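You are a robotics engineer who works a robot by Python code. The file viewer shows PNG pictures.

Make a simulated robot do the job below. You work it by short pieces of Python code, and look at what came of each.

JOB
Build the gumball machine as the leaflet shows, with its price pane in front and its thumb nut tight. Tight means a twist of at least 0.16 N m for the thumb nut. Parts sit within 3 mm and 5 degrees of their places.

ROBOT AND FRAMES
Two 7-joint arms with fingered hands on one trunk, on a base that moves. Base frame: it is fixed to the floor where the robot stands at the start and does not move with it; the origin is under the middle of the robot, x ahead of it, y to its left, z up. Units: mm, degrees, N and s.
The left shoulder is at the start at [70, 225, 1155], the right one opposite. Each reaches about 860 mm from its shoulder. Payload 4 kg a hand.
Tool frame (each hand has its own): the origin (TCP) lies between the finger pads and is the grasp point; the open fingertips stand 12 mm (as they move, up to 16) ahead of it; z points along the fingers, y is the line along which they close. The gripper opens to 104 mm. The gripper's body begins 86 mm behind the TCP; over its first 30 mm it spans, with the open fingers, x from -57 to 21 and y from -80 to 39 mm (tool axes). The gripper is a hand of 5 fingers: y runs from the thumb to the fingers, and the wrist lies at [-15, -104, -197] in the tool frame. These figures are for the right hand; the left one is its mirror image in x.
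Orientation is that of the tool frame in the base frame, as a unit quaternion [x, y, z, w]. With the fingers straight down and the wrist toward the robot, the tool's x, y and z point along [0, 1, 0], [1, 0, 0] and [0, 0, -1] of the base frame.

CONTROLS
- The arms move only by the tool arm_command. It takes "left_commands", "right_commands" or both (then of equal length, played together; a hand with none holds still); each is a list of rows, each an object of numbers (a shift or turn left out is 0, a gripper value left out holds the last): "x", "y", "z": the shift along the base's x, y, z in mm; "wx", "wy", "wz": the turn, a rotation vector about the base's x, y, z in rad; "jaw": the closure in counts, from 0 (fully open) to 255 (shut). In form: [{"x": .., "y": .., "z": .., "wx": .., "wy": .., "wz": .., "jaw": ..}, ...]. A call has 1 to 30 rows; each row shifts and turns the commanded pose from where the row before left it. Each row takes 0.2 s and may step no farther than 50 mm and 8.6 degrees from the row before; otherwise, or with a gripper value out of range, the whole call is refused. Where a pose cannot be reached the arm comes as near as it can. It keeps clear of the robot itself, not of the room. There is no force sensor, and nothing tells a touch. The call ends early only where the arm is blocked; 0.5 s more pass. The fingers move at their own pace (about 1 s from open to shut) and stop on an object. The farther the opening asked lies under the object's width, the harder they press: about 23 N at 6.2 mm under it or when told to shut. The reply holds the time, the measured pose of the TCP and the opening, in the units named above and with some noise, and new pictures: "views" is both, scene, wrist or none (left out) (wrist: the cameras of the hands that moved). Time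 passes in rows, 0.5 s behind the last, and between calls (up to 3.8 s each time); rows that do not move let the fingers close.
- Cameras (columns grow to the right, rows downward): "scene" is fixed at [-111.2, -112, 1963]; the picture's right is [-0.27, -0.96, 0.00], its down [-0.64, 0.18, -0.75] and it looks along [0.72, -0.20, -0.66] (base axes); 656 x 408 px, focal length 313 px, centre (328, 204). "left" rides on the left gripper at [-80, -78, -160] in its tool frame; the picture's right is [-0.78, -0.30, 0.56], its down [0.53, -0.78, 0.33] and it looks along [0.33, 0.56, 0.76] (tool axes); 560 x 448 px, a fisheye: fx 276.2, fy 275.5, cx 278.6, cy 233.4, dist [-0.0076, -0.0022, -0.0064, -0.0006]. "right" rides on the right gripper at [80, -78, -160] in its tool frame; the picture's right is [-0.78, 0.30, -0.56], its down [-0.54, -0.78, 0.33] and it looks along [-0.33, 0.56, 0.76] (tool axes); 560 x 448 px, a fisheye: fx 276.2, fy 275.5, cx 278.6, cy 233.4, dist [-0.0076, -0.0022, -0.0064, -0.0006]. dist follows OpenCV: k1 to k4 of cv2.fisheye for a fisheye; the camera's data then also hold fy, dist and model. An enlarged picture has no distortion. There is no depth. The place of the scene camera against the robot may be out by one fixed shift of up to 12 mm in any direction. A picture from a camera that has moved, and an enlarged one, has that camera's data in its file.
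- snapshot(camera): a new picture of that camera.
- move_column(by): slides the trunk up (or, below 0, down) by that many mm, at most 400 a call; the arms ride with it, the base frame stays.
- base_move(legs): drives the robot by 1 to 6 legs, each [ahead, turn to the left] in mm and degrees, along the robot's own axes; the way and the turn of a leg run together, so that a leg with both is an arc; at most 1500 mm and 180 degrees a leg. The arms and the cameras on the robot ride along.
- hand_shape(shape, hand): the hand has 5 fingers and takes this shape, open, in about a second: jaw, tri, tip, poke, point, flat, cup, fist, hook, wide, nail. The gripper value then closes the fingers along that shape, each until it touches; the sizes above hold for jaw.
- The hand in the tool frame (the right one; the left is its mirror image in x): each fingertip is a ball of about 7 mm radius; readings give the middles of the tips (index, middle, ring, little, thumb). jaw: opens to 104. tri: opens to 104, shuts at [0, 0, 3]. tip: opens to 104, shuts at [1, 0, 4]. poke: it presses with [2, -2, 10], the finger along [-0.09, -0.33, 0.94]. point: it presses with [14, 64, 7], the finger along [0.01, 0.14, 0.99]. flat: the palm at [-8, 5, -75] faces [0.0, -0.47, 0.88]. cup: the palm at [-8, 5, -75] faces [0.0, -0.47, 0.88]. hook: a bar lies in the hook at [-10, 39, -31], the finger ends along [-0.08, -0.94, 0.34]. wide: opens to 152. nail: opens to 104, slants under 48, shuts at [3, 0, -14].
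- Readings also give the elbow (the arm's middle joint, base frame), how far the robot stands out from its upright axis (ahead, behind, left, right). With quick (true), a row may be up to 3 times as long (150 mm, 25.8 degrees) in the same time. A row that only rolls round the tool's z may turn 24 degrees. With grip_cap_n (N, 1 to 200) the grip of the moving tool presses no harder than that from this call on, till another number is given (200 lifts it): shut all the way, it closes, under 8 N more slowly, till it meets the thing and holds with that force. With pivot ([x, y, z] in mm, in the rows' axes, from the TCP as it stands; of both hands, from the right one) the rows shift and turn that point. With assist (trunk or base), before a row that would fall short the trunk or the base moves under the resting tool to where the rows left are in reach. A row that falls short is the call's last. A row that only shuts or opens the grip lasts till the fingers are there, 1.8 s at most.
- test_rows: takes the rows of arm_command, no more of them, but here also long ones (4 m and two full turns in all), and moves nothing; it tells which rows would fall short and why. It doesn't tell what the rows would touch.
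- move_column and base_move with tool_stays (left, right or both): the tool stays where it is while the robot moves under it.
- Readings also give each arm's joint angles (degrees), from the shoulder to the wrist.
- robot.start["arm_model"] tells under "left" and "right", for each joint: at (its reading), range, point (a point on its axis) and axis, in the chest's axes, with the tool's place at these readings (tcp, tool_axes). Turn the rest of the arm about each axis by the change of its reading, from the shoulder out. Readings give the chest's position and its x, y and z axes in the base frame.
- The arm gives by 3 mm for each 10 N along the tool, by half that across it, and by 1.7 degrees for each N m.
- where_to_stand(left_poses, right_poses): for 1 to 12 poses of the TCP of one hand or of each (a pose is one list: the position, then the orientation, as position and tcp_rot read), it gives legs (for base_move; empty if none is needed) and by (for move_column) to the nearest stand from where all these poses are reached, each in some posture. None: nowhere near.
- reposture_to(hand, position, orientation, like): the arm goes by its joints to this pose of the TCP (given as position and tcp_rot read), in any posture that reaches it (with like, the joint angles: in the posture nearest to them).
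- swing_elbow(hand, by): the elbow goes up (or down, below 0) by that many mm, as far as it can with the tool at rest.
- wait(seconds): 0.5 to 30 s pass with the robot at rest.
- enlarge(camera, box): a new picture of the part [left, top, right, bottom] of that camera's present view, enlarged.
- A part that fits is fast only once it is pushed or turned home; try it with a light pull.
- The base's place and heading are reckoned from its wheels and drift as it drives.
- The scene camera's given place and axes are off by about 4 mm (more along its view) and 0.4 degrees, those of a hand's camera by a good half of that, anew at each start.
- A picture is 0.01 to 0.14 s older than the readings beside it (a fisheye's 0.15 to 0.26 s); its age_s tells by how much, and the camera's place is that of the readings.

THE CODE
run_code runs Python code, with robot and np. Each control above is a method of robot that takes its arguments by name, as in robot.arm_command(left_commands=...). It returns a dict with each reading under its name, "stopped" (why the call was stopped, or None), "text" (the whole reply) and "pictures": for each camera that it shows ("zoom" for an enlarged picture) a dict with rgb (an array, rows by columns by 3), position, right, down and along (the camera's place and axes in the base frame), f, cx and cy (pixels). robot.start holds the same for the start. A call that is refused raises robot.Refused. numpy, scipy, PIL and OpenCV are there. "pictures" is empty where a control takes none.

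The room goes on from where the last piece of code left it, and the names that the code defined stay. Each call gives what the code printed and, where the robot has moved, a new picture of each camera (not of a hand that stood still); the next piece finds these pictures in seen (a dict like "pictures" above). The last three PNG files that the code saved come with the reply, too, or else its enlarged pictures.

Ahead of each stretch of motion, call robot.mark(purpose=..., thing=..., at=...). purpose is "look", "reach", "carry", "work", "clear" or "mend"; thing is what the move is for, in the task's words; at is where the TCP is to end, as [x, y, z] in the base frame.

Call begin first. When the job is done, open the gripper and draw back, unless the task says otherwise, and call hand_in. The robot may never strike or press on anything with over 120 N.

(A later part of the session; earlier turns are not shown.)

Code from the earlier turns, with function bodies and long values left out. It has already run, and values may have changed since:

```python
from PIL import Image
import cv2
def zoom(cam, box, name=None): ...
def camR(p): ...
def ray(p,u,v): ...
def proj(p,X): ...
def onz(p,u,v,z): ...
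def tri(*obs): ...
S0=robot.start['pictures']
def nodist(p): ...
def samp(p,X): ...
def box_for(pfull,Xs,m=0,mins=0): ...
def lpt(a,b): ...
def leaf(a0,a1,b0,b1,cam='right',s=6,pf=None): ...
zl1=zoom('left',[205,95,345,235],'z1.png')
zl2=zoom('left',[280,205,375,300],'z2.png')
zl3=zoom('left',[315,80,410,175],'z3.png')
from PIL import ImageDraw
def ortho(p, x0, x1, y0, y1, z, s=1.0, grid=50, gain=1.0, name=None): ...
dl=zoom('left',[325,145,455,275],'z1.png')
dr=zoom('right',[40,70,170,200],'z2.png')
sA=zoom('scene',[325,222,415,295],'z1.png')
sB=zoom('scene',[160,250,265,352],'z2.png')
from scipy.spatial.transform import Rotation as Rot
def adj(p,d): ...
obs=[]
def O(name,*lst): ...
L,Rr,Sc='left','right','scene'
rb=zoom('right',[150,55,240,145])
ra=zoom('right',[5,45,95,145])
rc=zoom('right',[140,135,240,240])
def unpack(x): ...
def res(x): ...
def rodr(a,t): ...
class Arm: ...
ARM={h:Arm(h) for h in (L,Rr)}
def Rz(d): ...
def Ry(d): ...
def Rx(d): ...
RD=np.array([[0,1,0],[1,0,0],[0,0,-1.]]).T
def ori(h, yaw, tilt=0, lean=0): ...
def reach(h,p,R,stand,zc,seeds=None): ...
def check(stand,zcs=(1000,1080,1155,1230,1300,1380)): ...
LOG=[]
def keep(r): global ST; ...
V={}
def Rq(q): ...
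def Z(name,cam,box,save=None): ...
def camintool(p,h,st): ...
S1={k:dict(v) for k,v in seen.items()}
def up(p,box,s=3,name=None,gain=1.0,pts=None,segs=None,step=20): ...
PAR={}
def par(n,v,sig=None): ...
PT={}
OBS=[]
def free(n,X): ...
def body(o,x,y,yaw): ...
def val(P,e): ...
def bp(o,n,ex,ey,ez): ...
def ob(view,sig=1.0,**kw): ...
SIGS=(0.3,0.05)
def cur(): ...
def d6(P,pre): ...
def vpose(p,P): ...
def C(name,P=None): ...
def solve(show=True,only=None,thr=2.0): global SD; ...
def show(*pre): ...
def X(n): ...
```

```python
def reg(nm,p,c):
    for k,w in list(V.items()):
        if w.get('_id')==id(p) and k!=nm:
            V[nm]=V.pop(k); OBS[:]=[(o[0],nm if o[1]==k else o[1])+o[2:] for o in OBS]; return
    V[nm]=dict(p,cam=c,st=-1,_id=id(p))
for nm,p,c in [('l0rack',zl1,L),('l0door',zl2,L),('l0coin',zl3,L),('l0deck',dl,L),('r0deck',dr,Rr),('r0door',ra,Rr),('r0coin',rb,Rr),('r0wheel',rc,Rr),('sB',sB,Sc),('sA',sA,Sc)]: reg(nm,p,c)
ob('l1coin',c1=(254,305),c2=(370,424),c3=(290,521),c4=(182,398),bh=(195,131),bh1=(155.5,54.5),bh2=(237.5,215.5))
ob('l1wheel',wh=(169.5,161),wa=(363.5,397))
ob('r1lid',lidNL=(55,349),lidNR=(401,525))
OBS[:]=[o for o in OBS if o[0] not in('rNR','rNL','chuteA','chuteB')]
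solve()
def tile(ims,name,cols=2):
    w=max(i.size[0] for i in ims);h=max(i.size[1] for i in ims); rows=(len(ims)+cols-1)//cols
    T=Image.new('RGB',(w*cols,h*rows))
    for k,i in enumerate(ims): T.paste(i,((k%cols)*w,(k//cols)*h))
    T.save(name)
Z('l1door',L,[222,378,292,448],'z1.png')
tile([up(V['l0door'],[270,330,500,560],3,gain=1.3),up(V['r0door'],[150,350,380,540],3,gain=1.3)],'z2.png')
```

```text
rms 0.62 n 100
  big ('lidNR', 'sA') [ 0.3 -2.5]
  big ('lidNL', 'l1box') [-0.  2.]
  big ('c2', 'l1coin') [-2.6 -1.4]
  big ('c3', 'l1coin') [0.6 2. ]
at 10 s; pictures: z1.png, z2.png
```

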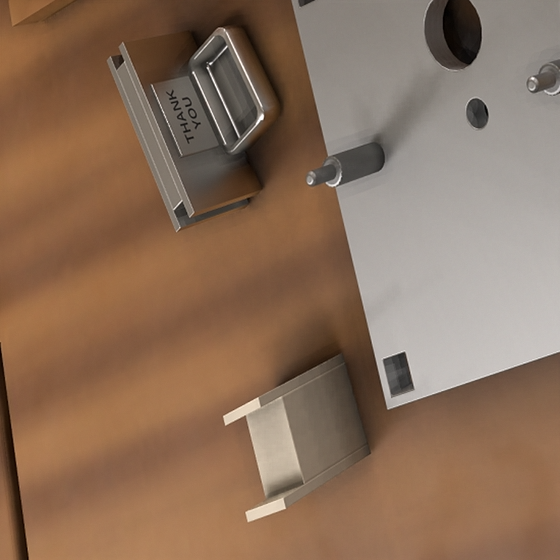

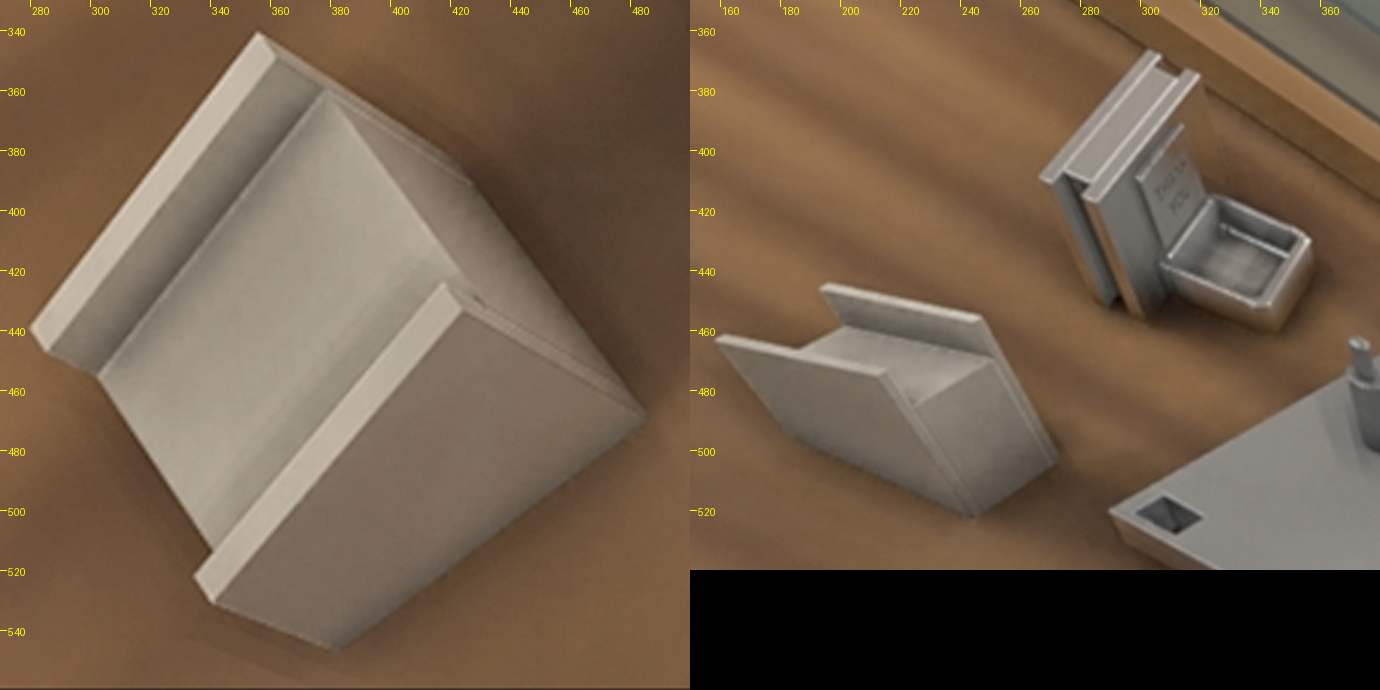

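```python
par('tz',781)
body('chute',542,160,98)
for k,v in dict(l=19,w=16,hl=50,hh=70).items(): par('chute.'+k,v)
T=lambda k:(lambda P:P['tz']+P[k])
for s_,sy in (('N',''),('F','-')):
    bp('chute','ch'+s_+'L','-chute.l',sy+'chute.w',T('chute.hl'));bp('chute','ch'+s_+'H','chute.l',sy+'chute.w',T('chute.hh'))
    bp('chute','ch'+s_+'Lb','-chute.l',sy+'chute.w','tz');bp('chute','ch'+s_+'Hb','chute.l',sy+'chute.w','tz')
ob('l0door',chFL=(356,341),chFH=(279.7,439.7),chNL=(424,432.3),chNH=(341,531.3),chNLb=(485.7,470),chNHb=(382,547.3),chFLb=(428,390.3))
ob('r0door',chFH=(196,444.3),chFL=(246.7,455.3),chNH=(158,464),chNL=(212.3,475.7),chNLb=(244,522.3),chFLb=(272.7,503.7),chNHb=(183.3,495))
ob('l1door',chFH=(223,416),chFL=(258,397),chNH=(247,523),chNL=(287,508),chNLb=(371,454),chFLb=(342,353))
body('door',650,190,110)
for k,v in dict(t=6,w=37,h=42).items(): par('door.'+k,v)
for s_,sy in (('N',''),('F','-')):
    bp('door','doB'+s_,'door.t',sy+'door.w',T('door.h'));bp('door','doF'+s_,'-door.t',sy+'door.w',T('door.h'));bp('door','doF'+s_+'b','-door.t',sy+'door.w','tz')
ob('l0door',1.5,doBF=(42,134),doFF=(64,106),doBN=(184,254),doFN=(207,224),doFNb=(266,266))
ob('r0door',doBF=(303.3,367),doFF=(320,375.3),doBN=(266.7,409.7),doFN=(284.7,417.3),doFNb=(301,456))
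ob('l1door',doBF=(107,58),doFF=(124,42),doBN=(177,232),doFN=(192,216),doFNb=(262,187))
solve();show('cam','s0','tz','chute','door','M.','deck')
```

```text
rms 0.85 n 135
  big ('lidNR', 'sA') [ 0.3 -2.5]
  big ('c2', 'l1coin') [-2.5 -1.4]
  big ('c3', 'l1coin') [0.7 2.1]
  big ('chFLb', 'l0door') [-6.1 -6.3]
  big ('doFNb', 'r0door') [0.5 2.3]
  big ('doFN', 'l1door') [ 1.3 -3.1]
  big ('doFNb', 'l1door') [0.1 2.2]
camleft.0=-0.83±1.22 camleft.1=0.40±1.12 camleft.2=-0.27±1.09 camleft.3=-0.13±0.10 camleft.4=-0.01±0.09 camleft.5=-0.12±0.11 camright.0=0.38±1.13 camright.1=0.31±1.17 camright.2=0.63±1.16 camright.3=-0.27±0.10 camright.4=0.16±0.07 camright.5=-0.01±0.11 camscene.0=3.78±3.73 camscene.1=4.56±3.87 camscene.2=5.82±6.45 camscene.3=-0.55±0.15 camscene.4=-0.48±0.15 camscene.5=-0.16±0.13
s0.x=1.81±1.82 s0.y=-9.42±2.20 s0.yaw=-0.24±0.07
tz=781.93±3.12
chuteA.x=559.90±300.00 chuteA.y=158.70±300.00 chuteA.z=821.70±300.00 chuteB.x=529.10±300.00 chuteB.y=154.50±300.00 chuteB.z=769.60±300.00 chute.x=540.61±1.88 chute.y=159.44±3.75 chute.yaw=98.38±0.25 chute.l=18.89±0.17 chute.w=15.78±0.14 chute.hl=51.43±0.49 chute.hh=31.58±0.44
door.x=651.25±1.85 door.y=187.96±3.93 door.yaw=111.36±0.27 door.t=5.63±0.15 door.w=36.64±0.29 door.h=43.19±0.50
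M.x=684.00±1.19 M.y=-481.38±1.23 M.yaw=6.27±0.17 M.rz=803.24±3.32 M.top=1074.03±1.59 M.cf=-8.81±0.30 M.cn=-51.70±0.44 M.cw=18.54±0.17 M.bf=41.63±0.41 M.bn=-32.83±0.36 M.bl=-22.23±0.26 M.br=-55.31±0.41 M.rim=65.50±0.55 M.rimz=807.01±3.54
deck.x=620.70±1.58 deck.y=39.19±3.00 deck.yaw=3.16±0.17 deck.h=74.14±0.50 deck.z=803.46±2.97 deck.big=28.90±0.43 deck.pin=51.61±0.42 deck.pz=844.46±2.75
at 10 s; pictures: none, as the robot has not moved
```

```python
OBS[:]=[o for o in OBS if o[0]!='chFLb']
STAND=(233.3,-361,2.33)
rng=np.random.default_rng(0)
def seeds(h,n=10): return [ARM[h].q0,[50,30,-30,70,30,-50,30],[60,40,-60,80,0,0,0]]+[rng.uniform(ARM[h].lo,ARM[h].hi)*[0.7,0.6,0.6,1,0.7,0.7,0.8] for _ in range(n)]
def chk(h,p,o,zcs=(1080,1155,1235,1320,1400),n=6,name=''):
    row='';qq=None
    for zc in zcs:
        q,e,ea,el=reach(h,p,ori(h,*o) if len(o)==3 and np.ndim(o)==1 else o,STAND,zc,seeds(h,n)); ok=e<1.5 and ea<0.7; row+=' ok  ' if ok else f'{e+3*ea:4.0f} '
        if ok and (qq is None or zc<=1235): qq=q
    print(name,h[0],p,o if np.ndim(o)==1 else '',row,None if qq is None else qq.round(0))
for t in (0,10,20,35,50):
    chk(L,(540,160,812),(8,t,0));chk(L,(654,-485,835),(96,t,0))
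for t in (-25,-35):
    chk(L,(540,160,812),(-172,t,0));chk(L,(654,-485,835),(-84,t,0))
```

```text
l (540, 160, 812) (8, 0, 0)  ok   ok   ok   ok   ok   [ 39. 100. -94. 111.  -9. -15. 102.]
 l (654, -485, 835) (96, 0, 0)   52   33   37   58   87  None
 l (540, 160, 812) (8, 10, 0)  ok   ok   ok   ok   ok   [  60.  101. -113.  105.   11.   -0.   85.]
 l (654, -485, 835) (96, 10, 0)   33   34   54   46   65  None
 l (540, 160, 812) (8, 20, 0)  ok   ok   ok   ok   ok   [ 31.  98. -90.  97.  34.  16.  72.]
 l (654, -485, 835) (96, 20, 0)   38   38   37   46   63  None
 l (540, 160, 812) (8, 35, 0)  ok   ok   ok   ok   ok   [ -4.  94. -61.  84.  32.  37.  85.]
 l (654, -485, 835) (96, 35, 0)   53   86   58   46   66  None
 l (540, 160, 812) (8, 50, 0)  ok   ok   ok   ok    15  [-16.  84. -44.  70.  20.  54. 102.]
 l (654, -485, 835) (96, 50, 0)   76   64   46   50   74  None
 l (540, 160, 812) (-172, -25, 0)  ok   ok   ok   ok     6  [  75.   70. -117.   65.  -58.   91.  -18.]
 l (654, -485, 835) (-84, -25, 0)  ok   ok   ok   ok   ok   [ 56.  11. -95. 102.  24. -53.  10.]
 l (540, 160, 812) (-172, -35, 0)  ok   ok   ok   ok    32  [  65.   68. -108.   55.  -53.   97.  -30.]
 l (654, -485, 835) (-84, -35, 0)  ok   ok   ok   ok   ok   [  56.   10. -100.  104.   10.  -57.   17.]
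at 10 s; pictures: none, as the robot has not moved
```

```python
from scipy.interpolate import PchipInterpolator
def eul(h,R,near=0):
    sg=1 if h==Rr else -1
    # R = Rz(yaw) RD Rx(-lean) Ry(sg tilt)
    y=R[:,1]; yaw=np.degrees(np.arctan2(y[1],y[0])); lean=np.degrees(np.arcsin(np.clip(y[2],-1,1)))
    M=(Rz(yaw)@RD@Rx(-lean)).T@R; tilt=sg*np.degrees(np.arctan2(M[0,2],M[0,0]))
    yaw+=360*np.round((near-yaw)/360); return np.array([yaw,tilt,lean])
def meas(h,st=None):
    st=st or ST; return np.r_[st[h+'_position'],eul(h,Rq(st[h+'_tcp_rot']),CMD[h][3] if h in CMD else 0)]
CMD={}
for h in (L,Rr): CMD[h]=meas(h)
JAW={L:0,Rr:0}
def cnt(w,mx=104): return float(np.clip(255*(1-w/mx),0,255))
def path(h,wps,v=42,w=8.0,n=None,start=None,ramp=2.0):
    W=np.array([CMD[h] if start is None else start]+[np.array(a,float) for a in wps])
    d=[max(np.linalg.norm(b[:3]-a[:3])/v,np.degrees(Rot.from_matrix(ori(h,*b[3:])@ori(h,*a[3:]).T).magnitude())/w,np.abs(b[3:]-a[3:]).max()/w,1e-3) for a,b in zip(W,W[1:])]
    s=np.r_[0,np.cumsum(d)]; f=PchipInterpolator(s,W,axis=0) if len(W)>2 else (lambda t:W[0]+np.outer(t/s[-1],W[1]-W[0]))
    ss=np.linspace(0,s[-1],400); Q=f(ss); Rs=Rot.from_matrix(np.array([ori(h,*q[3:]) for q in Q]))
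    dd=np.maximum(np.linalg.norm(np.diff(Q[:,:3],axis=0),axis=1)/v,np.degrees((Rs[1:]*Rs[:-1].inv()).magnitude())/w)+1e-9
    cs=np.r_[0,np.cumsum(dd)]; T=cs[-1]
    N=n or max(1,int(np.ceil(T+min(ramp,T)-0.3)))
    r=min(max(N-T,ramp) if n else ramp,N/2)
    t=np.linspace(0,N,2001); vel=np.clip(np.minimum(t,N-t)/max(r,1e-6),0,1); cum=np.cumsum(vel); cum=(cum-cum[0])/(cum[-1]-cum[0])*T
    u=np.interp(np.interp(np.arange(1,N+1),t,cum),cs,ss); Q=f(u); Q[-1]=W[-1]; return Q
def torows(h,Q,jaw=None,start=None):
    rows=[];a=CMD[h] if start is None else start
    for i,b in enumerate(Q):
        wv=Rot.from_matrix(ori(h,*b[3:])@ori(h,*a[3:]).T).as_rotvec(); d=b[:3]-a[:3]
        r=dict(x=float(d[0]),y=float(d[1]),z=float(d[2]),wx=float(wv[0]),wy=float(wv[1]),wz=float(wv[2]))
        if jaw is not None:
            j=jaw[i] if np.ndim(jaw) else jaw
            if j is not None and not np.isnan(j): r['jaw']=float(j)
        rows.append(r);a=b
    return rows
def test(h,wps,**k):
    Q=path(h,wps,**k); 
    if len(Q)>30: print('rows',len(Q)); Q=Q[np.unique(np.linspace(0,len(Q)-1,30).round().astype(int))]
    r=robot.test_rows(**{h+'_commands':torows(h,Q)}); print(len(Q),'rows:',r['text'])
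def rep(hs):
    for h in hs:
        m=meas(h); print(h,'at',m.round(1),'err',(m-CMD[h]).round(1),'w',ST[h+'_gripper_width'],'q',np.round(ST[h+'_joint angles']),'elb',np.round(ST[h+'_elbow']),'zc',ST['chest position'][2])
def run(Qs,jaws={},views='none',quiet=False,**kw):
    N=max(len(Q) for Q in Qs.values()); rows={}
    for h,Q in Qs.items():
        Q=np.array(list(Q)+[Q[-1]]*(N-len(Q))); Qs[h]=Q; j=jaws.get(h)
        if j is not None and np.ndim(j): j=list(j)+[j[-1]]*(N-len(j))
        rows[h]=torows(h,Q,j)
    k=int(np.ceil(N/30)); cuts=np.linspace(0,N,k+1).round().astype(int)
    for a,b in zip(cuts,cuts[1:]):
        r=keep(robot.arm_command(**{h+'_commands':rows[h][a:b] for h in Qs},views=views,**kw))
        for h in Qs: CMD[h]=Qs[h][b-1].copy()
        if r['stopped']:
            print('STOPPED',r['stopped']); print(r['text'][:600])
            rep(Qs)
            for h in Qs: CMD[h]=meas(h)
            raise RuntimeError('stopped')
    if not quiet: rep(Qs)
    return r
def go(h,*wps,jaw=None,v=42,w=8.0,n=None,**kw):
    return run({h:path(h,wps,v=v,w=w,n=n)},{h:jaw},**kw)
def rel(h,*d,**kw):
    d=np.r_[d,np.zeros(6-len(d))]; return go(h,CMD[h]+d,**kw)
def grip(h,jaw,**kw): 
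    r=keep(robot.arm_command(**{h+'_commands':[{'jaw':float(jaw)}]},views='none',**kw)); rep([h]); print('tips',r[h+'_fingertips'],r['stopped'] or ''); return r
def shape(h,s):
    r=keep(robot.hand_shape(shape=s,hand=h)); print(h,s,r[h+'_gripper_width'],r[h+'_fingertips']); return r
robot.mark(purpose='reach',thing='chute',at=[540,160,805])
shape(L,'tri')
print(CMD)
test(L,[(610,0,1060,-85,-12,0),(540,165,885,-171.6,-30,0)])
```

```text
left tri 102.0 [[-8.9, 58.4, 3.3], [9.5, 59.6, 4.3], [24.3, -7.7, -50.0], [36.9, -9.4, -54.8], [-0.8, -59.4, 1.6]]
{'left': array([ 696.2 , -198.  , 1139.1 ,    2.27,   -0.08,   -0.08]), 'right': array([ 687.1 , -571.9 , 1095.9 ,    2.35,    0.16,    0.  ])}
24 rows: left hand would fall short: row 22, 23, 24 (row 22: joint 6, 7 at its end (1 is at the shoulder); short by 15.0 mm and 5.0 degrees; another posture of the arm reaches the last pose; with assist the robot looks for a place from which the rows are in reach)
left fingertips at the last pose, as now bent (base frame): [[482.0, 164.0, 878.0], [483.0, 148.0, 886.0], [546.0, 170.0, 941.0], [550.0, 163.0, 951.0], [598.0, 174.0, 883.0]]
at 11 s; pictures: scene
```

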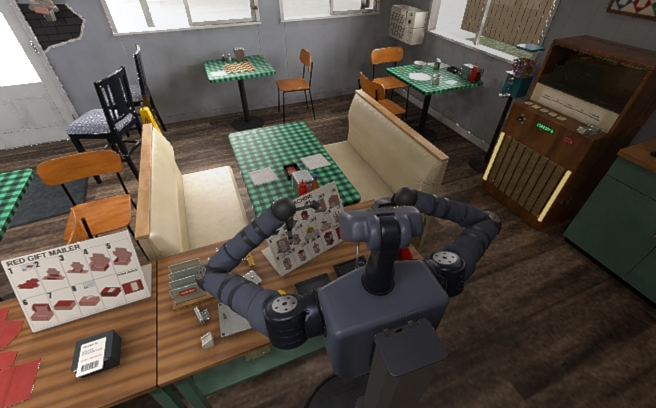

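```python
def sim(h,Q,q=None,zc=None,every=3):
    q=np.array(ST[h+'_joint angles']) if q is None else q; zc=zc or ST['chest position'][2]; Rb=Rz(STAND[2])
    for i,c in enumerate(Q):
        q,e,ea,el=ARM[h].ik(Rb.T@(c[:3]-[STAND[0],STAND[1],zc]),Rb.T@ori(h,*c[3:]),q,margin=0)
        if i%every==0 or i==len(Q)-1: print(i,c.round(0),q.round(0),round(e,1),round(ea,1),(Rb@el+[STAND[0],STAND[1],zc]).round(0))
    return q
sim(L,path(L,[(610,0,1060,-85,-12,0),(540,165,885,-171.6,-30,0),(540,160,805,-171.6,-30,0)]))
for t in (-20,-25,-35):
    test(L,[(610,0,1060,-85,t/2,0),(540,165,885,-171.6,t,0),(540,160,805,-171.6,t,0)])
test(L,[(560,130,1030,-60,-25,0),(540,160,885,-171.6,-25,0),(540,160,805,-171.6,-25,0)])
test(L,[(560,130,950,-90,-25,0),(540,160,885,-171.6,-25,0),(540,160,805,-171.6,-25,0)])
```

```text
0 [ 694. -193. 1138.    0.   -0.   -0.] [  70.   38.  -45.  128.   57. -114.   63.] 0.1 0.0 [ 543.   70. 1157.]
3 [ 672. -142. 1126.  -21.   -3.   -0.] [ 61.  54. -35. 132.  69. -98.  37.] 0.0 0.0 [ 468.  135. 1151.]
6 [ 648.  -88. 1106.  -44.   -6.   -0.] [ 45.  72. -24. 130.  87. -79.   2.] 0.0 0.0 [ 373.  181. 1170.]
9 [ 626.  -37. 1081.  -68.   -9.   -0.] [ 26.  91. -18. 124. 112. -62. -43.] 0.0 0.0 [ 297.  197. 1244.]
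12 [ 605.   12. 1053.  -91.  -13.    0.] [ 26.  99. -30. 115. 132. -64. -87.] 0.0 0.0 [ 277.  194. 1281.]
15 [ 586.   57. 1027. -114.  -17.    0.] [  27.   97.  -35.  105.  135.  -79. -119.] 0.0 0.0 [ 281.  195. 1270.]
18 [ 567.  101.  998. -137.  -22.    0.] [  26.   92.  -36.   93.  130.  -96. -146.] 0.0 0.0 [ 296.  197. 1239.]
21 [ 549.  143.  954. -160.  -27.    0.] [  20.   81.  -28.   80.  115. -114. -172.] 0.0 0.0 [ 319.  192. 1182.]
24 [ 540.  163.  846. -172.  -30.    0.] [   9.   66.  -15.   80.   93. -115. -172.] 29.1 13.2 [ 322.  168. 1103.]
26 [ 540.  160.  805. -172.  -30.    0.] [   9.   61.  -14.   77.   86. -115. -172.] 34.2 15.0 [ 326.  154. 1074.]
26 rows: left hand would fall short: row 22, 23, 24, 25 (row 22: joint 6, 7 at its end (1 is at the shoulder); short by 3.0 mm and 1.0 degrees; another posture of the arm reaches the last pose; with assist the robot looks for a place from which the rows are in reach)
left fingertips at the last pose, as now bent (base frame): [[481.0, 160.0, 799.0], [483.0, 143.0, 804.0], [548.0, 156.0, 860.0], [551.0, 147.0, 869.0], [598.0, 169.0, 803.0]]
27 rows: left hand would fall short: row 23, 24, 25, 26 (row 23: joint 6, 7 at its end (1 is at the shoulder); short by 19.0 mm and 5.0 degrees; another posture of the arm reaches the last pose; with assist the robot looks for a place from which the rows are in reach)
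left fingertips at the last pose, as now bent (base frame): [[482.0, 159.0, 799.0], [483.0, 142.0, 805.0], [547.0, 160.0, 861.0], [550.0, 152.0, 870.0], [598.0, 169.0, 803.0]]
27 rows: left hand would fall short: row 22, 23, 24, 25, 26 (row 22: joint 6, 7 at its end (1 is at the shoulder); short by 6.0 mm and 2.0 degrees; another posture of the arm reaches the last pose; with assist the robot looks for a place from which the rows are in reach)
left fingertips at the last pose, as now bent (base frame): [[482.0, 158.0, 797.0], [483.0, 143.0, 807.0], [546.0, 170.0, 860.0], [549.0, 163.0, 871.0], [598.0, 168.0, 803.0]]
28 rows: left hand would fall short: row 24, 25, 26, 27 (row 24: joint 6, 7 at its end (1 is at the shoulder); short by 9.0 mm and 5.0 degrees; another posture of the arm reaches the last pose; with assist the robot looks for a place from which the rows are in reach)
left fingertips at the last pose, as now bent (base frame): [[482.0, 159.0, 798.0], [483.0, 143.0, 805.0], [547.0, 160.0, 861.0], [551.0, 152.0, 870.0], [599.0, 169.0, 803.0]]
27 rows: left hand would fall short: row 22, 24, 25, 26 (row 22: joint 7 at its end (1 is at the shoulder); short by 4.0 mm and 6.0 degrees; another posture of the arm reaches the last pose; with assist the robot looks for a place from which the rows are in reach)
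left fingertips at the last pose, as now bent (base frame): [[482.0, 159.0, 799.0], [483.0, 142.0, 805.0], [547.0, 160.0, 861.0], [550.0, 152.0, 870.0], [598.0, 168.0, 803.0]]
at 11 s; pictures: scene
```

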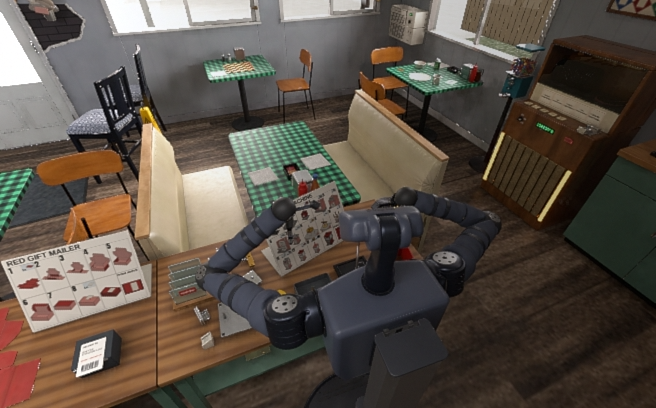

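```python
def ikw(h,c,q,zc=None,margin=3):
    zc=zc or ST['chest position'][2]; Rb=Rz(STAND[2])
    return ARM[h].ik(Rb.T@(np.array(c[:3],float)-[STAND[0],STAND[1],zc]),Rb.T@ori(h,*c[3:]),q,it=150,margin=margin)
def fkw(h,q,zc=None):
    zc=zc or ST['chest position'][2]; Rb=Rz(STAND[2]); o=np.array([STAND[0],STAND[1],zc])
    p,R,Ps,As=ARM[h].fk(q,True); return Rb@p+o,Rb@R,Ps@Rb.T+o
def jpath(h,qa,qb,n=8):
    yw=CMD[h][3]
    for t in np.linspace(0,1,n+1):
        q=np.array(qa)*(1-t)+np.array(qb)*t; p,R,Ps=fkw(h,q); e=eul(h,R,yw); yw=e[0]
        cam=p+R@[(-80 if h==L else 80),-78,-160]
        print(p.round(0),e.round(0),'wrist',Ps[5].round(0),'elbow',Ps[3].round(0),'cam',cam.round(0))
qB=ikw(L,(540,165,890,-171.6,-28,0),[75,70,-117,65,-58,91,-18]);print(qB)
qB2=ikw(L,(540,160,805,-171.6,-28,0),qB[0]);print(qB2)
jpath(L,ST['left_joint angles'],qB[0])
qA=ikw(L,(625,-480,900,-84,-28,0),[56,11,-95,102,24,-53,10]);print(qA)
jpath(L,qB[0],qA[0])
sim(L,path(L,[(560,60,960,-150,-28,0),(580,-300,950,-100,-28,0),(625,-480,900,-84,-28,0)],start=np.array((540,165,890,-171.6,-28,0))),q=qB[0],every=2)
```

```text
(array([  84.74,   77.79, -115.11,   71.59,  -59.77,  101.39,  -15.27]), np.float64(0.14199135997471127), np.float64(0.02192605877203542), array([156.22, 543.75, -16.36]))
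(array([  73.25,   68.81, -118.87,   61.41,  -53.68,   90.81,  -22.99]), np.float64(0.001970406600944774), np.float64(0.0006507180793870982), array([196.91, 526.41, -48.22]))
[ 697. -196. 1140.] [ 2. -0.  0.] wrist [ 591. -186. 1337.] elbow [ 548.   64. 1158.] cam [ 622. -280. 1300.]
[ 795. -201. 1154.] [-5. -0. 18.] wrist [ 636. -172. 1309.] elbow [ 533.   86. 1169.] cam [ 664. -269. 1281.]
[ 874. -182. 1177.] [-22. -16.  35.] wrist [ 676. -142. 1274.] elbow [ 515.  106. 1179.] cam [ 698. -239. 1240.]
[ 917. -158. 1188.] [-54. -47.  39.] wrist [ 707.  -98. 1236.] elbow [ 495.  125. 1188.] cam [ 724. -185. 1179.]
[ 925. -137. 1165.] [-81. -71.  23.] wrist [ 726.  -39. 1196.] elbow [ 474.  142. 1197.] cam [ 740. -102. 1113.]
[ 895. -106. 1095.] [-101.  -77.   -1.] wrist [ 729.   30. 1158.] elbow [ 450.  157. 1204.] cam [ 739.    4. 1057.]
[823. -43. 996.] [-124.  -65.  -20.] wrist [ 715.  106. 1124.] elbow [ 424.  170. 1210.] cam [ 716.  118. 1019.]
[700.  56. 912.] [-153.  -42.  -21.] wrist [ 682.  184. 1094.] elbow [ 396.  180. 1215.] cam [668. 227. 999.]
[540. 165. 890.] [-172.  -28.   -0.] wrist [ 632.  259. 1071.] elbow [ 367.  189. 1219.] cam [596. 320. 994.]
(array([ 59.44,  11.37, -92.78, 114.42,  23.52, -65.33,  13.38]), np.float64(0.1254206289136016), np.float64(0.008886204164840874), array([ 351.28,  270.53, -167.2 ]))
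[540. 165. 890.] [-172.  -28.   -0.] wrist [ 632.  259. 1071.] elbow [ 367.  189. 1219.] cam [596. 320. 994.]
[648.  56. 866.] [-167.  -37.  -14.] wrist [ 682.  173. 1054.] elbow [ 412.  174. 1208.] cam [665. 224. 963.]
[729. -67. 869.] [-155.  -50.  -21.] wrist [ 711.   79. 1037.] elbow [ 453.  153. 1193.] cam [706. 114. 938.]
[ 781. -184.  888.] [-139.  -62.  -19.] wrist [ 720.  -17. 1024.] elbow [ 489.  126. 1175.] cam [719.  -2. 919.]
[ 804. -282.  908.] [-125.  -67.  -11.] wrist [ 709. -111. 1017.] elbow [ 520.   94. 1154.] cam [ 703. -115.  912.]
[ 800. -359.  918.] [-113.  -64.   -1.] wrist [ 682. -198. 1018.] elbow [ 544.   56. 1132.] cam [ 665. -218.  916.]
[ 768. -418.  915.] [-101.  -55.    6.] wrist [ 641. -275. 1030.] elbow [ 561.   15. 1109.] cam [ 610. -306.  934.]
[ 708. -459.  905.] [-90. -41.   6.] wrist [ 590. -337. 1051.] elbow [ 571.  -30. 1087.] cam [ 543. -373.  964.]
[ 625. -480.  900.] [-84. -28.   0.] wrist [ 535. -384. 1081.] elbow [ 573.  -76. 1068.] cam [ 472. -418. 1004.]
0 [ 542.  157.  897. -170.  -28.    0.] [  86.   79. -115.   74.  -59.  101.  -12.] 0.0 0.0 [ 362.  190. 1221.]
2 [ 554.  101.  946. -158.  -28.    0.] [  92.   85. -111.   88.  -53.   99.    9.] 0.0 0.0 [ 328.  196. 1229.]
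4 [ 563.   19.  960. -143.  -28.    0.] [  93.   89. -110.  104.  -49.   84.   32.] 0.0 0.0 [ 306.  197. 1230.]
6 [ 568.  -66.  959. -130.  -28.    0.] [  92.   89. -111.  120.  -52.   63.   52.] 0.0 0.0 [ 307.  197. 1229.]
8 [ 571. -152.  956. -118.  -28.    0.] [  91.   82. -113.  132.  -66.   42.   81.] 0.0 0.0 [ 345.  193. 1228.]
10 [ 575. -237.  953. -107.  -28.    0.] [  90.   66. -116.  140. -109.   29.  137.] 0.0 0.0 [ 433.  166. 1227.]
12 [ 583. -322.  948.  -98.  -28.    0.] [  66.   47.  -92.  140. -138.   50.  172.] 0.1 0.0 [ 504.  102. 1138.]
14 [ 601. -403.  928.  -90.  -28.    0.] [  46.   26.  -76.  130. -151.   70.  172.] 0.0 0.0 [ 511.    0. 1024.]
16 [ 622. -470.  904.  -85.  -28.    0.] [  40.   11.  -75.  117. -160.   73.  172.] 0.1 0.0 [505. -81. 986.]
17 [ 625. -480.  900.  -84.  -28.    0.] [  39.    9.  -75.  114. -161.   73.  172.] 0.0 0.0 [504. -91. 983.]
at 11 s; pictures: none, as the robot has not moved
```

```python
def tst(h,wps,**k):
    Q=path(h,wps,**k); n=len(Q)
    if n>30: Q=Q[np.unique(np.linspace(0,n-1,30).round().astype(int))]
    try: r=robot.test_rows(**{h+'_commands':torows(h,Q)}); return f'{n} rows: '+r['text'].split('\n')[0][:230]
    except robot.Refused as e: return 'refused '+str(e)
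print(tst(L,[(610,40,1060,90,-12,0),(540,165,885,188.4,-28,0),(540,160,805,188.4,-28,0)]))
sim(L,path(L,[(600,100,1060,70,-12,0),(540,165,885,188.4,-28,0),(540,160,805,188.4,-28,0)]))
for mid in [(620,100,950,-50,10,10),(620,100,950,-60,0,0),(620,120,930,-70,-10,20),(600,140,950,-60,20,20),(600,140,950,-90,20,20),(620,120,930,-90,-10,30),(620,120,930,-40,0,0),(620,150,930,-20,0,0)]:
    print(mid,tst(L,[mid,(540,165,885,-171.6,-28,0),(540,160,805,-171.6,-28,0)]))
```

```text
28 rows: every row is in reach
0 [ 693. -188. 1137.    4.   -0.   -0.] [  71.   39.  -47.  128.   57. -115.   67.] 0.0 0.0 [ 542.   73. 1164.]
3 [ 662.  -82. 1117.   22.   -4.   -0.] [  72.   58.  -51.  135.   60. -115.   77.] 0.0 0.0 [ 465.  146. 1190.]
6 [ 628.   30. 1092.   45.   -8.   -0.] [  66.   75.  -51.  134.   57. -115.   84.] 0.0 0.0 [ 379.  185. 1204.]
9 [ 602.   97. 1063.   68.  -12.   -0.] [  92.   81.  -87.  128.   60. -115.   99.] 0.1 0.0 [ 350.  193. 1238.]
12 [ 586.  118. 1038.   91.  -15.    0.] [ 121.   76. -126.  119.   72. -115.  120.] 0.0 0.0 [ 369.  186. 1275.]
15 [ 573.  133. 1019.  114.  -18.    0.] [ 123.   72. -134.  107.   85. -115.  135.] 0.0 0.0 [ 384.  181. 1286.]
18 [ 562.  145. 1000.  137.  -21.    0.] [ 119.   72. -135.   95.   97. -115.  146.] 0.0 0.0 [ 387.  181. 1278.]
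21 [551. 155. 975. 160. -24.   0.] [ 115.   74. -135.   85.  109. -112.  156.] 0.0 0.0 [ 380.  185. 1265.]
24 [542. 164. 926. 184. -27.   0.] [ 107.   77. -136.   76.  121. -103.  164.] 0.0 0.0 [ 370.  188. 1247.]
27 [540. 161. 815. 188. -28.   0.] [  86.   67. -138.   63.  134.  -87.  154.] 0.0 0.0 [ 423.  170. 1210.]
28 [540. 160. 805. 188. -28.   0.] [  84.   65. -138.   61.  136.  -87.  153.] 0.0 0.0 [ 429.  167. 1205.]
(620, 100, 950, -50, 10, 10) 29 rows: left hand would fall short: row 25, 26, 27, 28 (row 25: joint 7 at its end (1 is at the shoulder); short by 6.0 mm and 7.0 degrees; another posture of the arm reaches the last pose; with assist the robot looks for a place from whi
(620, 100, 950, -60, 0, 0) 28 rows: left hand would fall short: row 24, 25, 26, 27 (row 24: joint 6, 7 at its end (1 is at the shoulder); short by 7.0 mm and 6.0 degrees; another posture of the arm reaches the last pose; with assist the robot looks for a place from 
(620, 120, 930, -70, -10, 20) 27 rows: left hand would fall short: row 23, 24, 25, 26 (row 23: joint 6, 7 at its end (1 is at the shoulder); short by 8.0 mm and 8.0 degrees; another posture of the arm reaches the last pose; with assist the robot looks for a place from 
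(600, 140, 950, -60, 20, 20) 29 rows: left hand would fall short: row 25, 26, 27, 28 (row 25: joint 6, 7 at its end (1 is at the shoulder); short by 5.0 mm and 6.0 degrees; another posture of the arm reaches the last pose; with assist the robot looks for a place from 
(600, 140, 950, -90, 20, 20) 28 rows: left hand would fall short: row 24, 25, 26, 27 (row 24: joint 7 at its end (1 is at the shoulder); short by 7.0 mm and 7.0 degrees; another posture of the arm reaches the last pose; with assist the robot looks for a place from whi
(620, 120, 930, -90, -10, 30) 27 rows: left hand would fall short: row 11, 12, 13, 14, 15, 24 (row 11: joint 3, 5 at its end (1 is at the shoulder); short by 14.0 mm and 4.0 degrees; another posture of the arm reaches the last pose; with assist the robot looks for a pl
(620, 120, 930, -40, 0, 0) 31 rows: left hand would fall short: row 25, 26, 27, 28, 29, 30 (row 25: joint 7 at its end (1 is at the shoulder); short by 2.0 mm and 3.0 degrees; another posture of the arm reaches the last pose; with assist the robot looks for a place 
(620, 150, 930, -20, 0, 0) 33 rows: left hand would fall short: row 26, 27, 28, 29, 30 (row 26: joint 6, 7 at its end (1 is at the shoulder); short by 4.0 mm and 8.0 degrees; another posture of the arm reaches the last pose; with assist the robot looks for a place f
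at 11 s; pictures: scene
```

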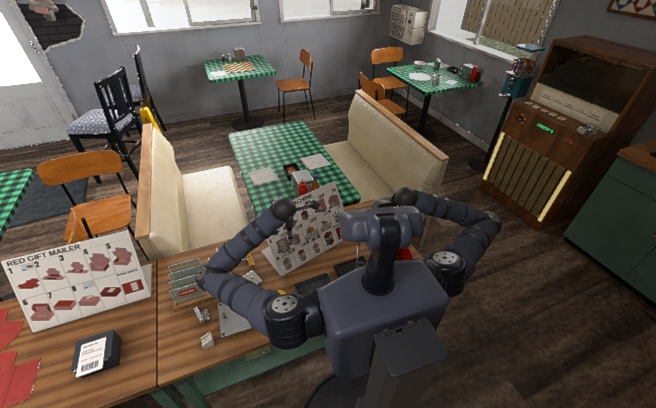

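```python
S_=STAND
for hd in (-10,-20,-30):
    STAND=(S_[0],S_[1],hd); print(hd)
    chk(L,(654,-485,835),(96,15,0),zcs=(1080,1155,1235,1320,1400));chk(L,(654,-485,835),(96,25,0))
STAND=S_
def tlong(h,wps,**k):
    # coarse rows through the waypoints
    Q=path(h,wps,**k); n=len(Q)
    if n>30: Q=Q[np.unique(np.linspace(0,n-1,30).round().astype(int))]
    try: r=robot.test_rows(**{h+'_commands':torows(h,Q)}); return f'{n} rows: '+r['text'].split('\n')[0][:260]
    except robot.Refused as e: return 'refused '+str(e)
print(tlong(L,[(610,40,1060,90,-12,0),(540,165,885,188.4,-28,0),(540,160,805,188.4,-28,0),(545,150,900,180,-28,0),(600,-100,980,20,-28,0),(625,-480,900,-84,-28,0),(654,-485,830,-84,-28,0)]))
print(tlong(L,[(610,40,1060,90,-12,0),(540,165,885,188.4,-28,0),(540,160,805,188.4,-28,0),(545,150,900,190,-28,0),(580,-100,960,235,-28,0),(625,-480,900,276,-28,0),(654,-485,830,276,-28,0)]))
```

```text
-10
 l (654, -485, 835) (96, 15, 0)  ok   ok   ok   ok    21  [  72.  -15. -109.   67. -106.  110.   18.]
 l (654, -485, 835) (96, 25, 0)  ok    94  ok   ok    18  [  71.  -17. -113.   69. -110.  110.   26.]
-20
 l (654, -485, 835) (96, 15, 0)   68  ok   ok   ok   ok   [  78.   -4. -115.   78.   84. -104. -153.]
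 l (654, -485, 835) (96, 25, 0)  ok   ok   ok   ok   ok   [  73.   -5. -112.   79.   74. -111. -145.]
-30
 l (654, -485, 835) (96, 15, 0)  ok   ok   ok   ok   ok   [  99.   -9. -144.   88.  -66.   75.   30.]
 l (654, -485, 835) (96, 25, 0)  ok   ok   ok   ok   ok   [  97.  -12. -144.   89.  -72.   79.   42.]
66 rows: every row is in reach
48 rows: left hand would fall short: row 20, 21, 22, 23, 24, 25, 26, 27, 28, 29, 30 (row 20: joint 3, 7 at its end (1 is at the shoulder); short by 81.0 mm and 15.0 degrees; another posture of the arm reaches the last pose; with assist the robot looks for a place from
at 11 s; pictures: scene
```

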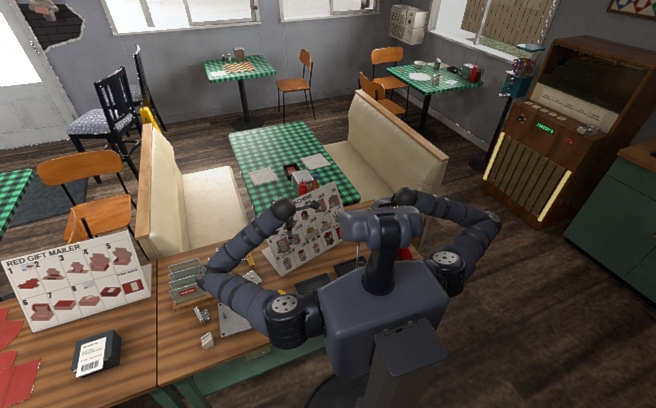

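```python
robot.mark(purpose='reach',thing='chute',at=[540,160,805])
go(L,(610,40,1060,90,-12,0),(540,165,880,188.4,-28,0),jaw=cnt(56,102))
print(ST['left_fingertips'])
def full(h):
    p=dict(robot.snapshot(camera=h)['pictures'][h]); p['cam']=h; p['st']=len(LOG)-1; return p
def ZA(name,h,Xs,m=10,mins=93,save=None,pf=None):
    pf=pf or full(h); Xs=np.atleast_2d(np.array(Xs,float)); b=np.array(box_for(pf,Xs,m,mins)); 
    W,H=(560,448) if h!=Sc else (656,408)
    b[[0,2]]+=max(0,-b[0])-max(0,b[2]-W); b[[1,3]]+=max(0,-b[1])-max(0,b[3]-H); b=np.clip(b,0,[W,H,W,H])
    return Z(name,h,b,save)
pf=full(L)
ZA('l2chute',L,[X(n) for n in('chFL','chNL','chFH','chNH','chNLb','chFHb','chNHb')],save='z1.png',pf=pf)
ZA('l2deck',L,[X(n) for n in('dFL','dFR','dNL','dNR')],save='z2.png',pf=pf)
ZA('l2door',L,[X(n) for n in('doBF','doBN','doFNb','doFFb')],m=15,save='z3.png',pf=pf)
```

```text
left at [539.5 164.9 880.  188.4 -27.6   0.3] err [-0.5 -0.1  0.  -0.   0.4  0.3] w 56.3 q [  92.   76. -128.   70.  124.  -98.  163.] elb [ 379.  186. 1229.] zc 1234.5
[[-9.3, 34.9, 3.8], [7.9, 36.3, 3.5], [24.7, -6.5, -54.7], [36.9, -7.7, -61.6], [-0.1, -36.2, 2.5]]
at 16 s; pictures: scene, left, z1.png, z2.png, z3.png
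```

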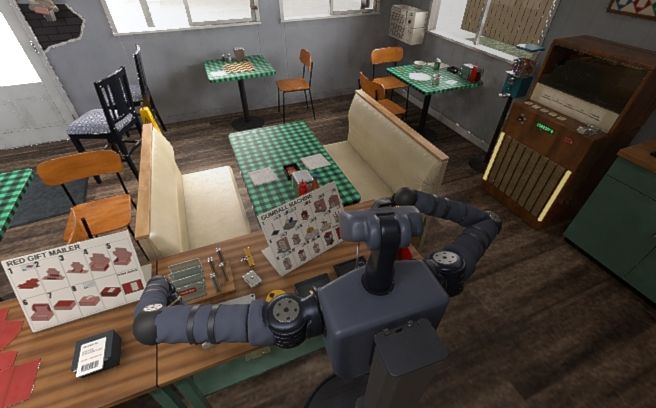

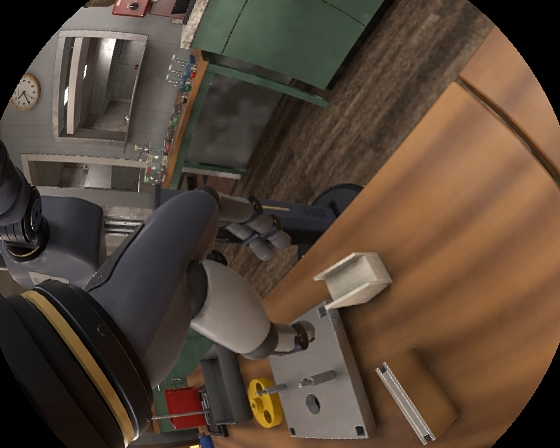

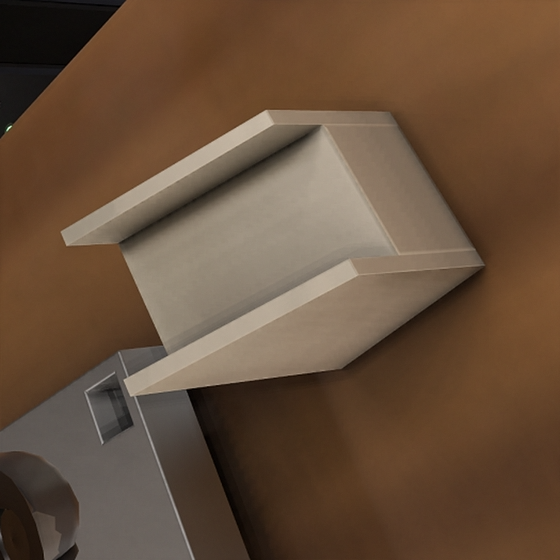

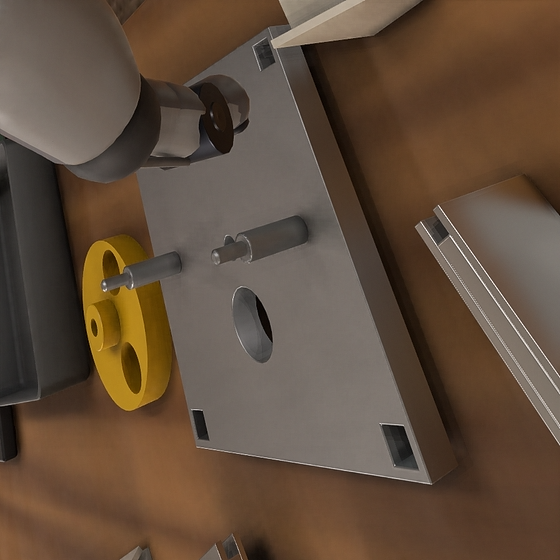

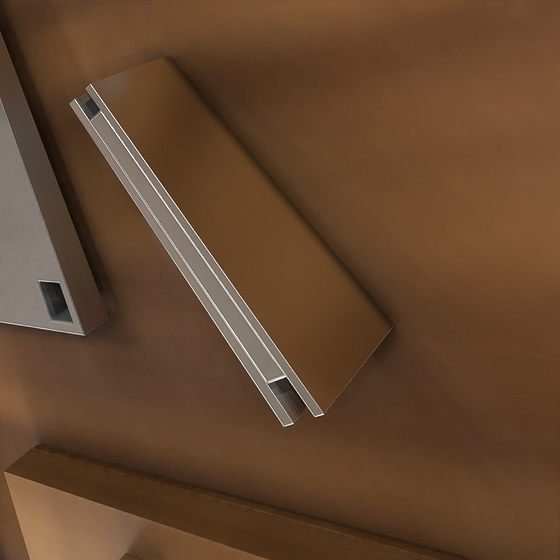

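```python
ob('l2chute',chFH=(359,275),chFL=(131,396),chFHb=(485,265),chFLb=(341,369),chNH=(267,110),chNL=(61,232),chNHb=(391,112))
ob('l2deck',dFL=(432,484),dFR=(196,447),dNL=(267,27),dpinL=(216,257),dpinR=(104,285),wh=(94.5,327),dbig=(252.5,324))
ob('l2door',doFN=(69,103),doBN=(90,84),doFF=(283,426),doBF=(324,415))
solve();show('cam','s0','tz','chute.','door','M.','deck')
for k in('l2chute','l2deck','l2door'): print(V[k]['position'],V[k]['along'].round(4).tolist(),V[k]['age_s'])
print(camintool(V['l2chute'],L,ST))
```

```text
rms 0.66 n 150
  big ('lidNR', 'sA') [ 0.5 -2.4]
  big ('c2', 'l1coin') [-2.6 -1.3]
  big ('c3', 'l1coin') [0.7 2.1]
  big ('doFNb', 'r0door') [0.7 2.3]
  big ('doFN', 'l1door') [ 1.7 -2.8]
  big ('doFNb', 'l1door') [0.5 2.5]
camleft.0=-0.73±0.96 camleft.1=0.32±0.70 camleft.2=-0.29±0.91 camleft.3=-0.10±0.08 camleft.4=0.05±0.07 camleft.5=-0.15±0.08 camright.0=0.41±1.03 camright.1=0.31±0.99 camright.2=0.64±1.04 camright.3=-0.27±0.08 camright.4=0.18±0.06 camright.5=-0.01±0.09 camscene.0=3.78±3.51 camscene.1=3.95±3.80 camscene.2=3.76±2.69 camscene.3=-0.52±0.15 camscene.4=-0.47±0.14 camscene.5=-0.16±0.11
s0.x=1.21±0.90 s0.y=-8.84±0.93 s0.yaw=-0.22±0.07
tz=781.75±1.32
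chute.x=540.18±0.51 chute.y=160.54±0.56 chute.yaw=98.58±0.18 chute.l=18.92±0.08 chute.w=15.86±0.07 chute.hl=51.33±0.24 chute.hh=31.53±0.22
door.x=650.81±0.52 door.y=189.08±0.59 door.yaw=111.50±0.21 door.t=5.74±0.11 door.w=36.77±0.13 door.h=43.21±0.26
M.x=684.16±0.87 M.y=-481.33±1.06 M.yaw=6.28±0.14 M.rz=801.87±1.72 M.top=1073.63±1.15 M.cf=-8.82±0.29 M.cn=-51.82±0.32 M.cw=18.58±0.13 M.bf=41.77±0.34 M.bn=-32.90±0.30 M.bl=-22.27±0.23 M.br=-55.43±0.29 M.rim=65.74±0.41 M.rimz=805.47±2.07
deck.x=620.47±0.36 deck.y=40.29±0.44 deck.yaw=3.23±0.13 deck.h=74.34±0.20 deck.z=802.81±1.28 deck.big=29.02±0.28 deck.pin=51.72±0.25 deck.pz=843.74±1.25
[596.8 319.5 985. ] [-0.4571, -0.7228, -0.5183] 0.186
[596.8 319.5 985. ] [-0.4571, -0.7228, -0.5183] 0.186
[596.8 319.5 985. ] [-0.4571, -0.7228, -0.5183] 0.186
(array([ -79.22,  -78.62, -160.47]), array([ 38.46,  38.4 , 143.68]))
at 16 s; pictures: none, as the robot has not moved
```

```python
go(L,(540.0,162,809,188.6,-28,0),v=30)
grip(L,255,grip_cap_n=15)
pf=full(L)
ZA('l3chute',L,[X(n) for n in('chFL','chNL','chFH','chNH','chNLb','chFHb','chNHb')],m=25,save='z1.png',pf=pf);
```

```text
left at [541.2 162.6 808.8 188.6 -27.9   0.1] err [ 1.2  0.6 -0.2 -0.   0.1  0.1] w 56.3 q [  76.   68. -122.   61.  128.  -91.  156.] elb [ 413.  170. 1192.] zc 1236.2
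left at [541.3 162.7 809.2 188.5 -27.7  -0.1] err [ 1.3  0.7  0.2 -0.1  0.3 -0.1] w 25.0 q [  76.   68. -122.   61.  128.  -90.  156.] elb [ 410.  172. 1190.] zc 1236.2
tips [[-8.1, 19.3, 4.2], [9.1, 18.6, 4.3], [25.1, -7.2, -60.5], [35.7, -8.3, -66.1], [-0.3, -22.8, 3.7]]
at 20 s; pictures: scene, left, z1.png
```

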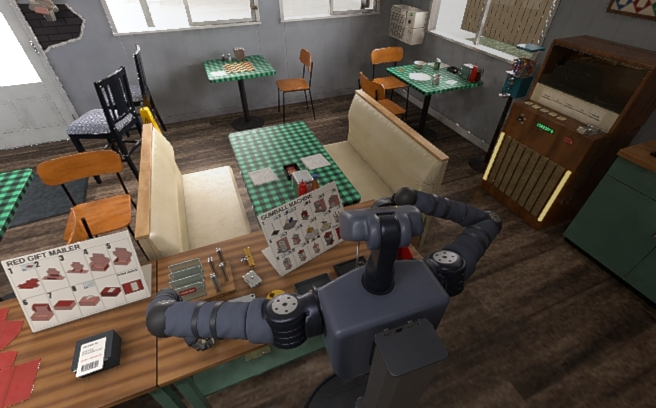

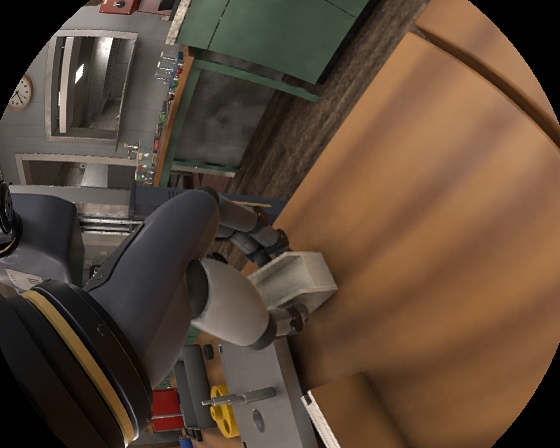

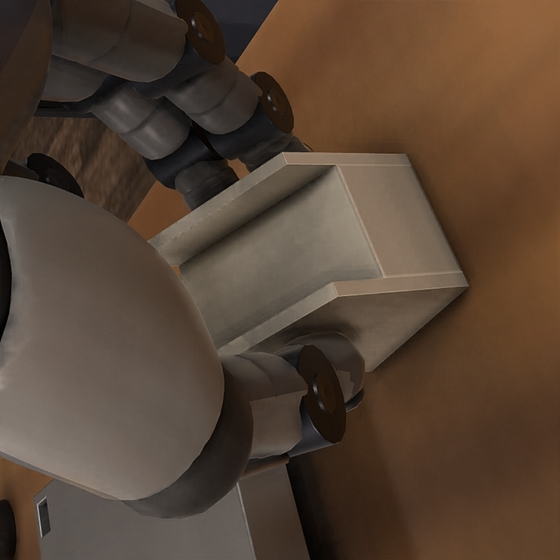

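```python
robot.mark(purpose='carry',thing='chute',at=[654,-485,826])
wp=[(542,158,880,186,-28,0),(590,0,980,70,-28,0),(575,-330,960,-45,-28,0),(600,-470,890,-83.7,-28,0),(645,-485.5,855,-83.7,-28,0)]
print(tlong(L,wp))
Q=path(L,wp,w=8.4); print(len(Q))
if 'every row' in tlong(L,wp):
    run({L:Q})
```

```text
39 rows: left hand would fall short: row 21 (row 21: joint 4 at its end (1 is at the shoulder); short by 16.0 mm and 6.0 degrees; another posture of the arm reaches the last pose; with assist the robot looks for a place from which the rows are in reach)
38
at 20 s; pictures: scene
```

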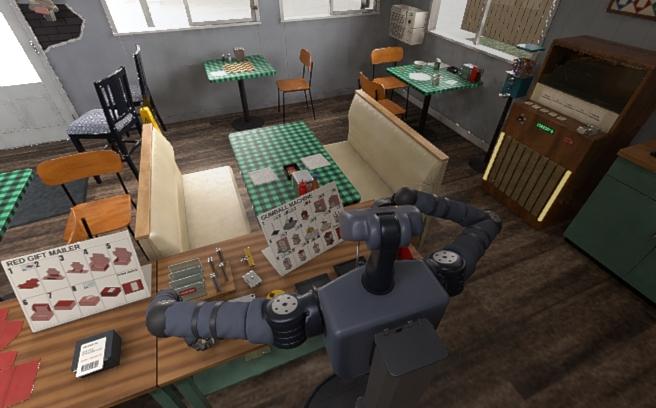

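```python
def safe(h,wp,jaw=None,v=42,w=8.4,**kw):
    t=tlong(h,wp,v=v,w=w); print(t)
    if 'every row' in t: return go(h,*wp,jaw=jaw,v=v,w=w,**kw)
wp=[(542,158,880,186,-28,0),(615,20,950,70,-18,0),(635,-230,935,-25,-15,0),(615,-450,890,-80,-28,0),(645,-485.5,855,-83.7,-28,0)]
safe(L,wp);
```

```text
37 rows: every row is in reach
left at [ 643.2 -485.1  854.2  -83.6  -27.7    0.3] err [-1.8  0.4 -0.8  0.1  0.3  0.3] w 24.9 q [  79.    4. -117.  106.   21.  -49.   41.] elb [ 617. -114. 1164.] zc 1236.4
at 28 s; pictures: scene, left
```

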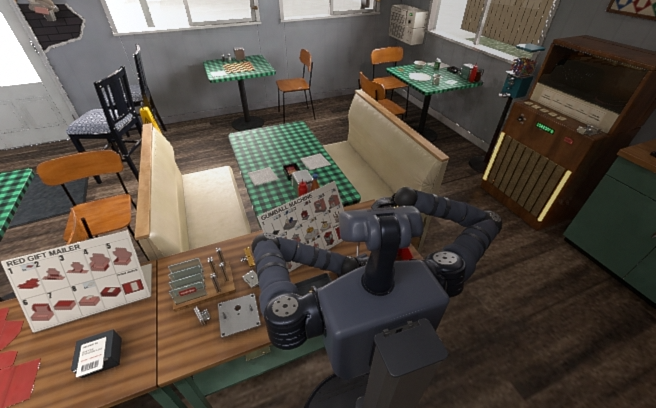

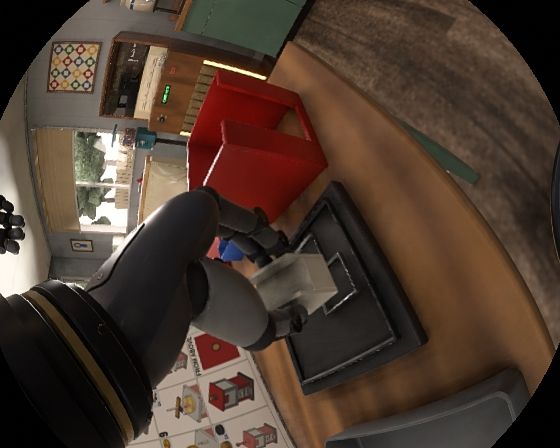

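```python
Z('l4chute',L,[275,228,368,321],'z1.png')
ZA('r4chute',Rr,[[654,-485,800],[645,-485,880]],m=25,save='z2.png')
Z('l4base',L,[265,170,445,400],'z3.png')
print(V['r4chute']['position'],S1[Rr]['position'],V['r4chute']['along'].tolist(),S1[Rr]['along'].tolist())
```

```text
[ 606.1 -494.4 1255.5] [ 606.2 -494.5 1255.2] [0.5693, -0.3104, -0.7613] [0.5676, -0.3123, -0.7617]
at 28 s; pictures: z1.png, z2.png, z3.png
```

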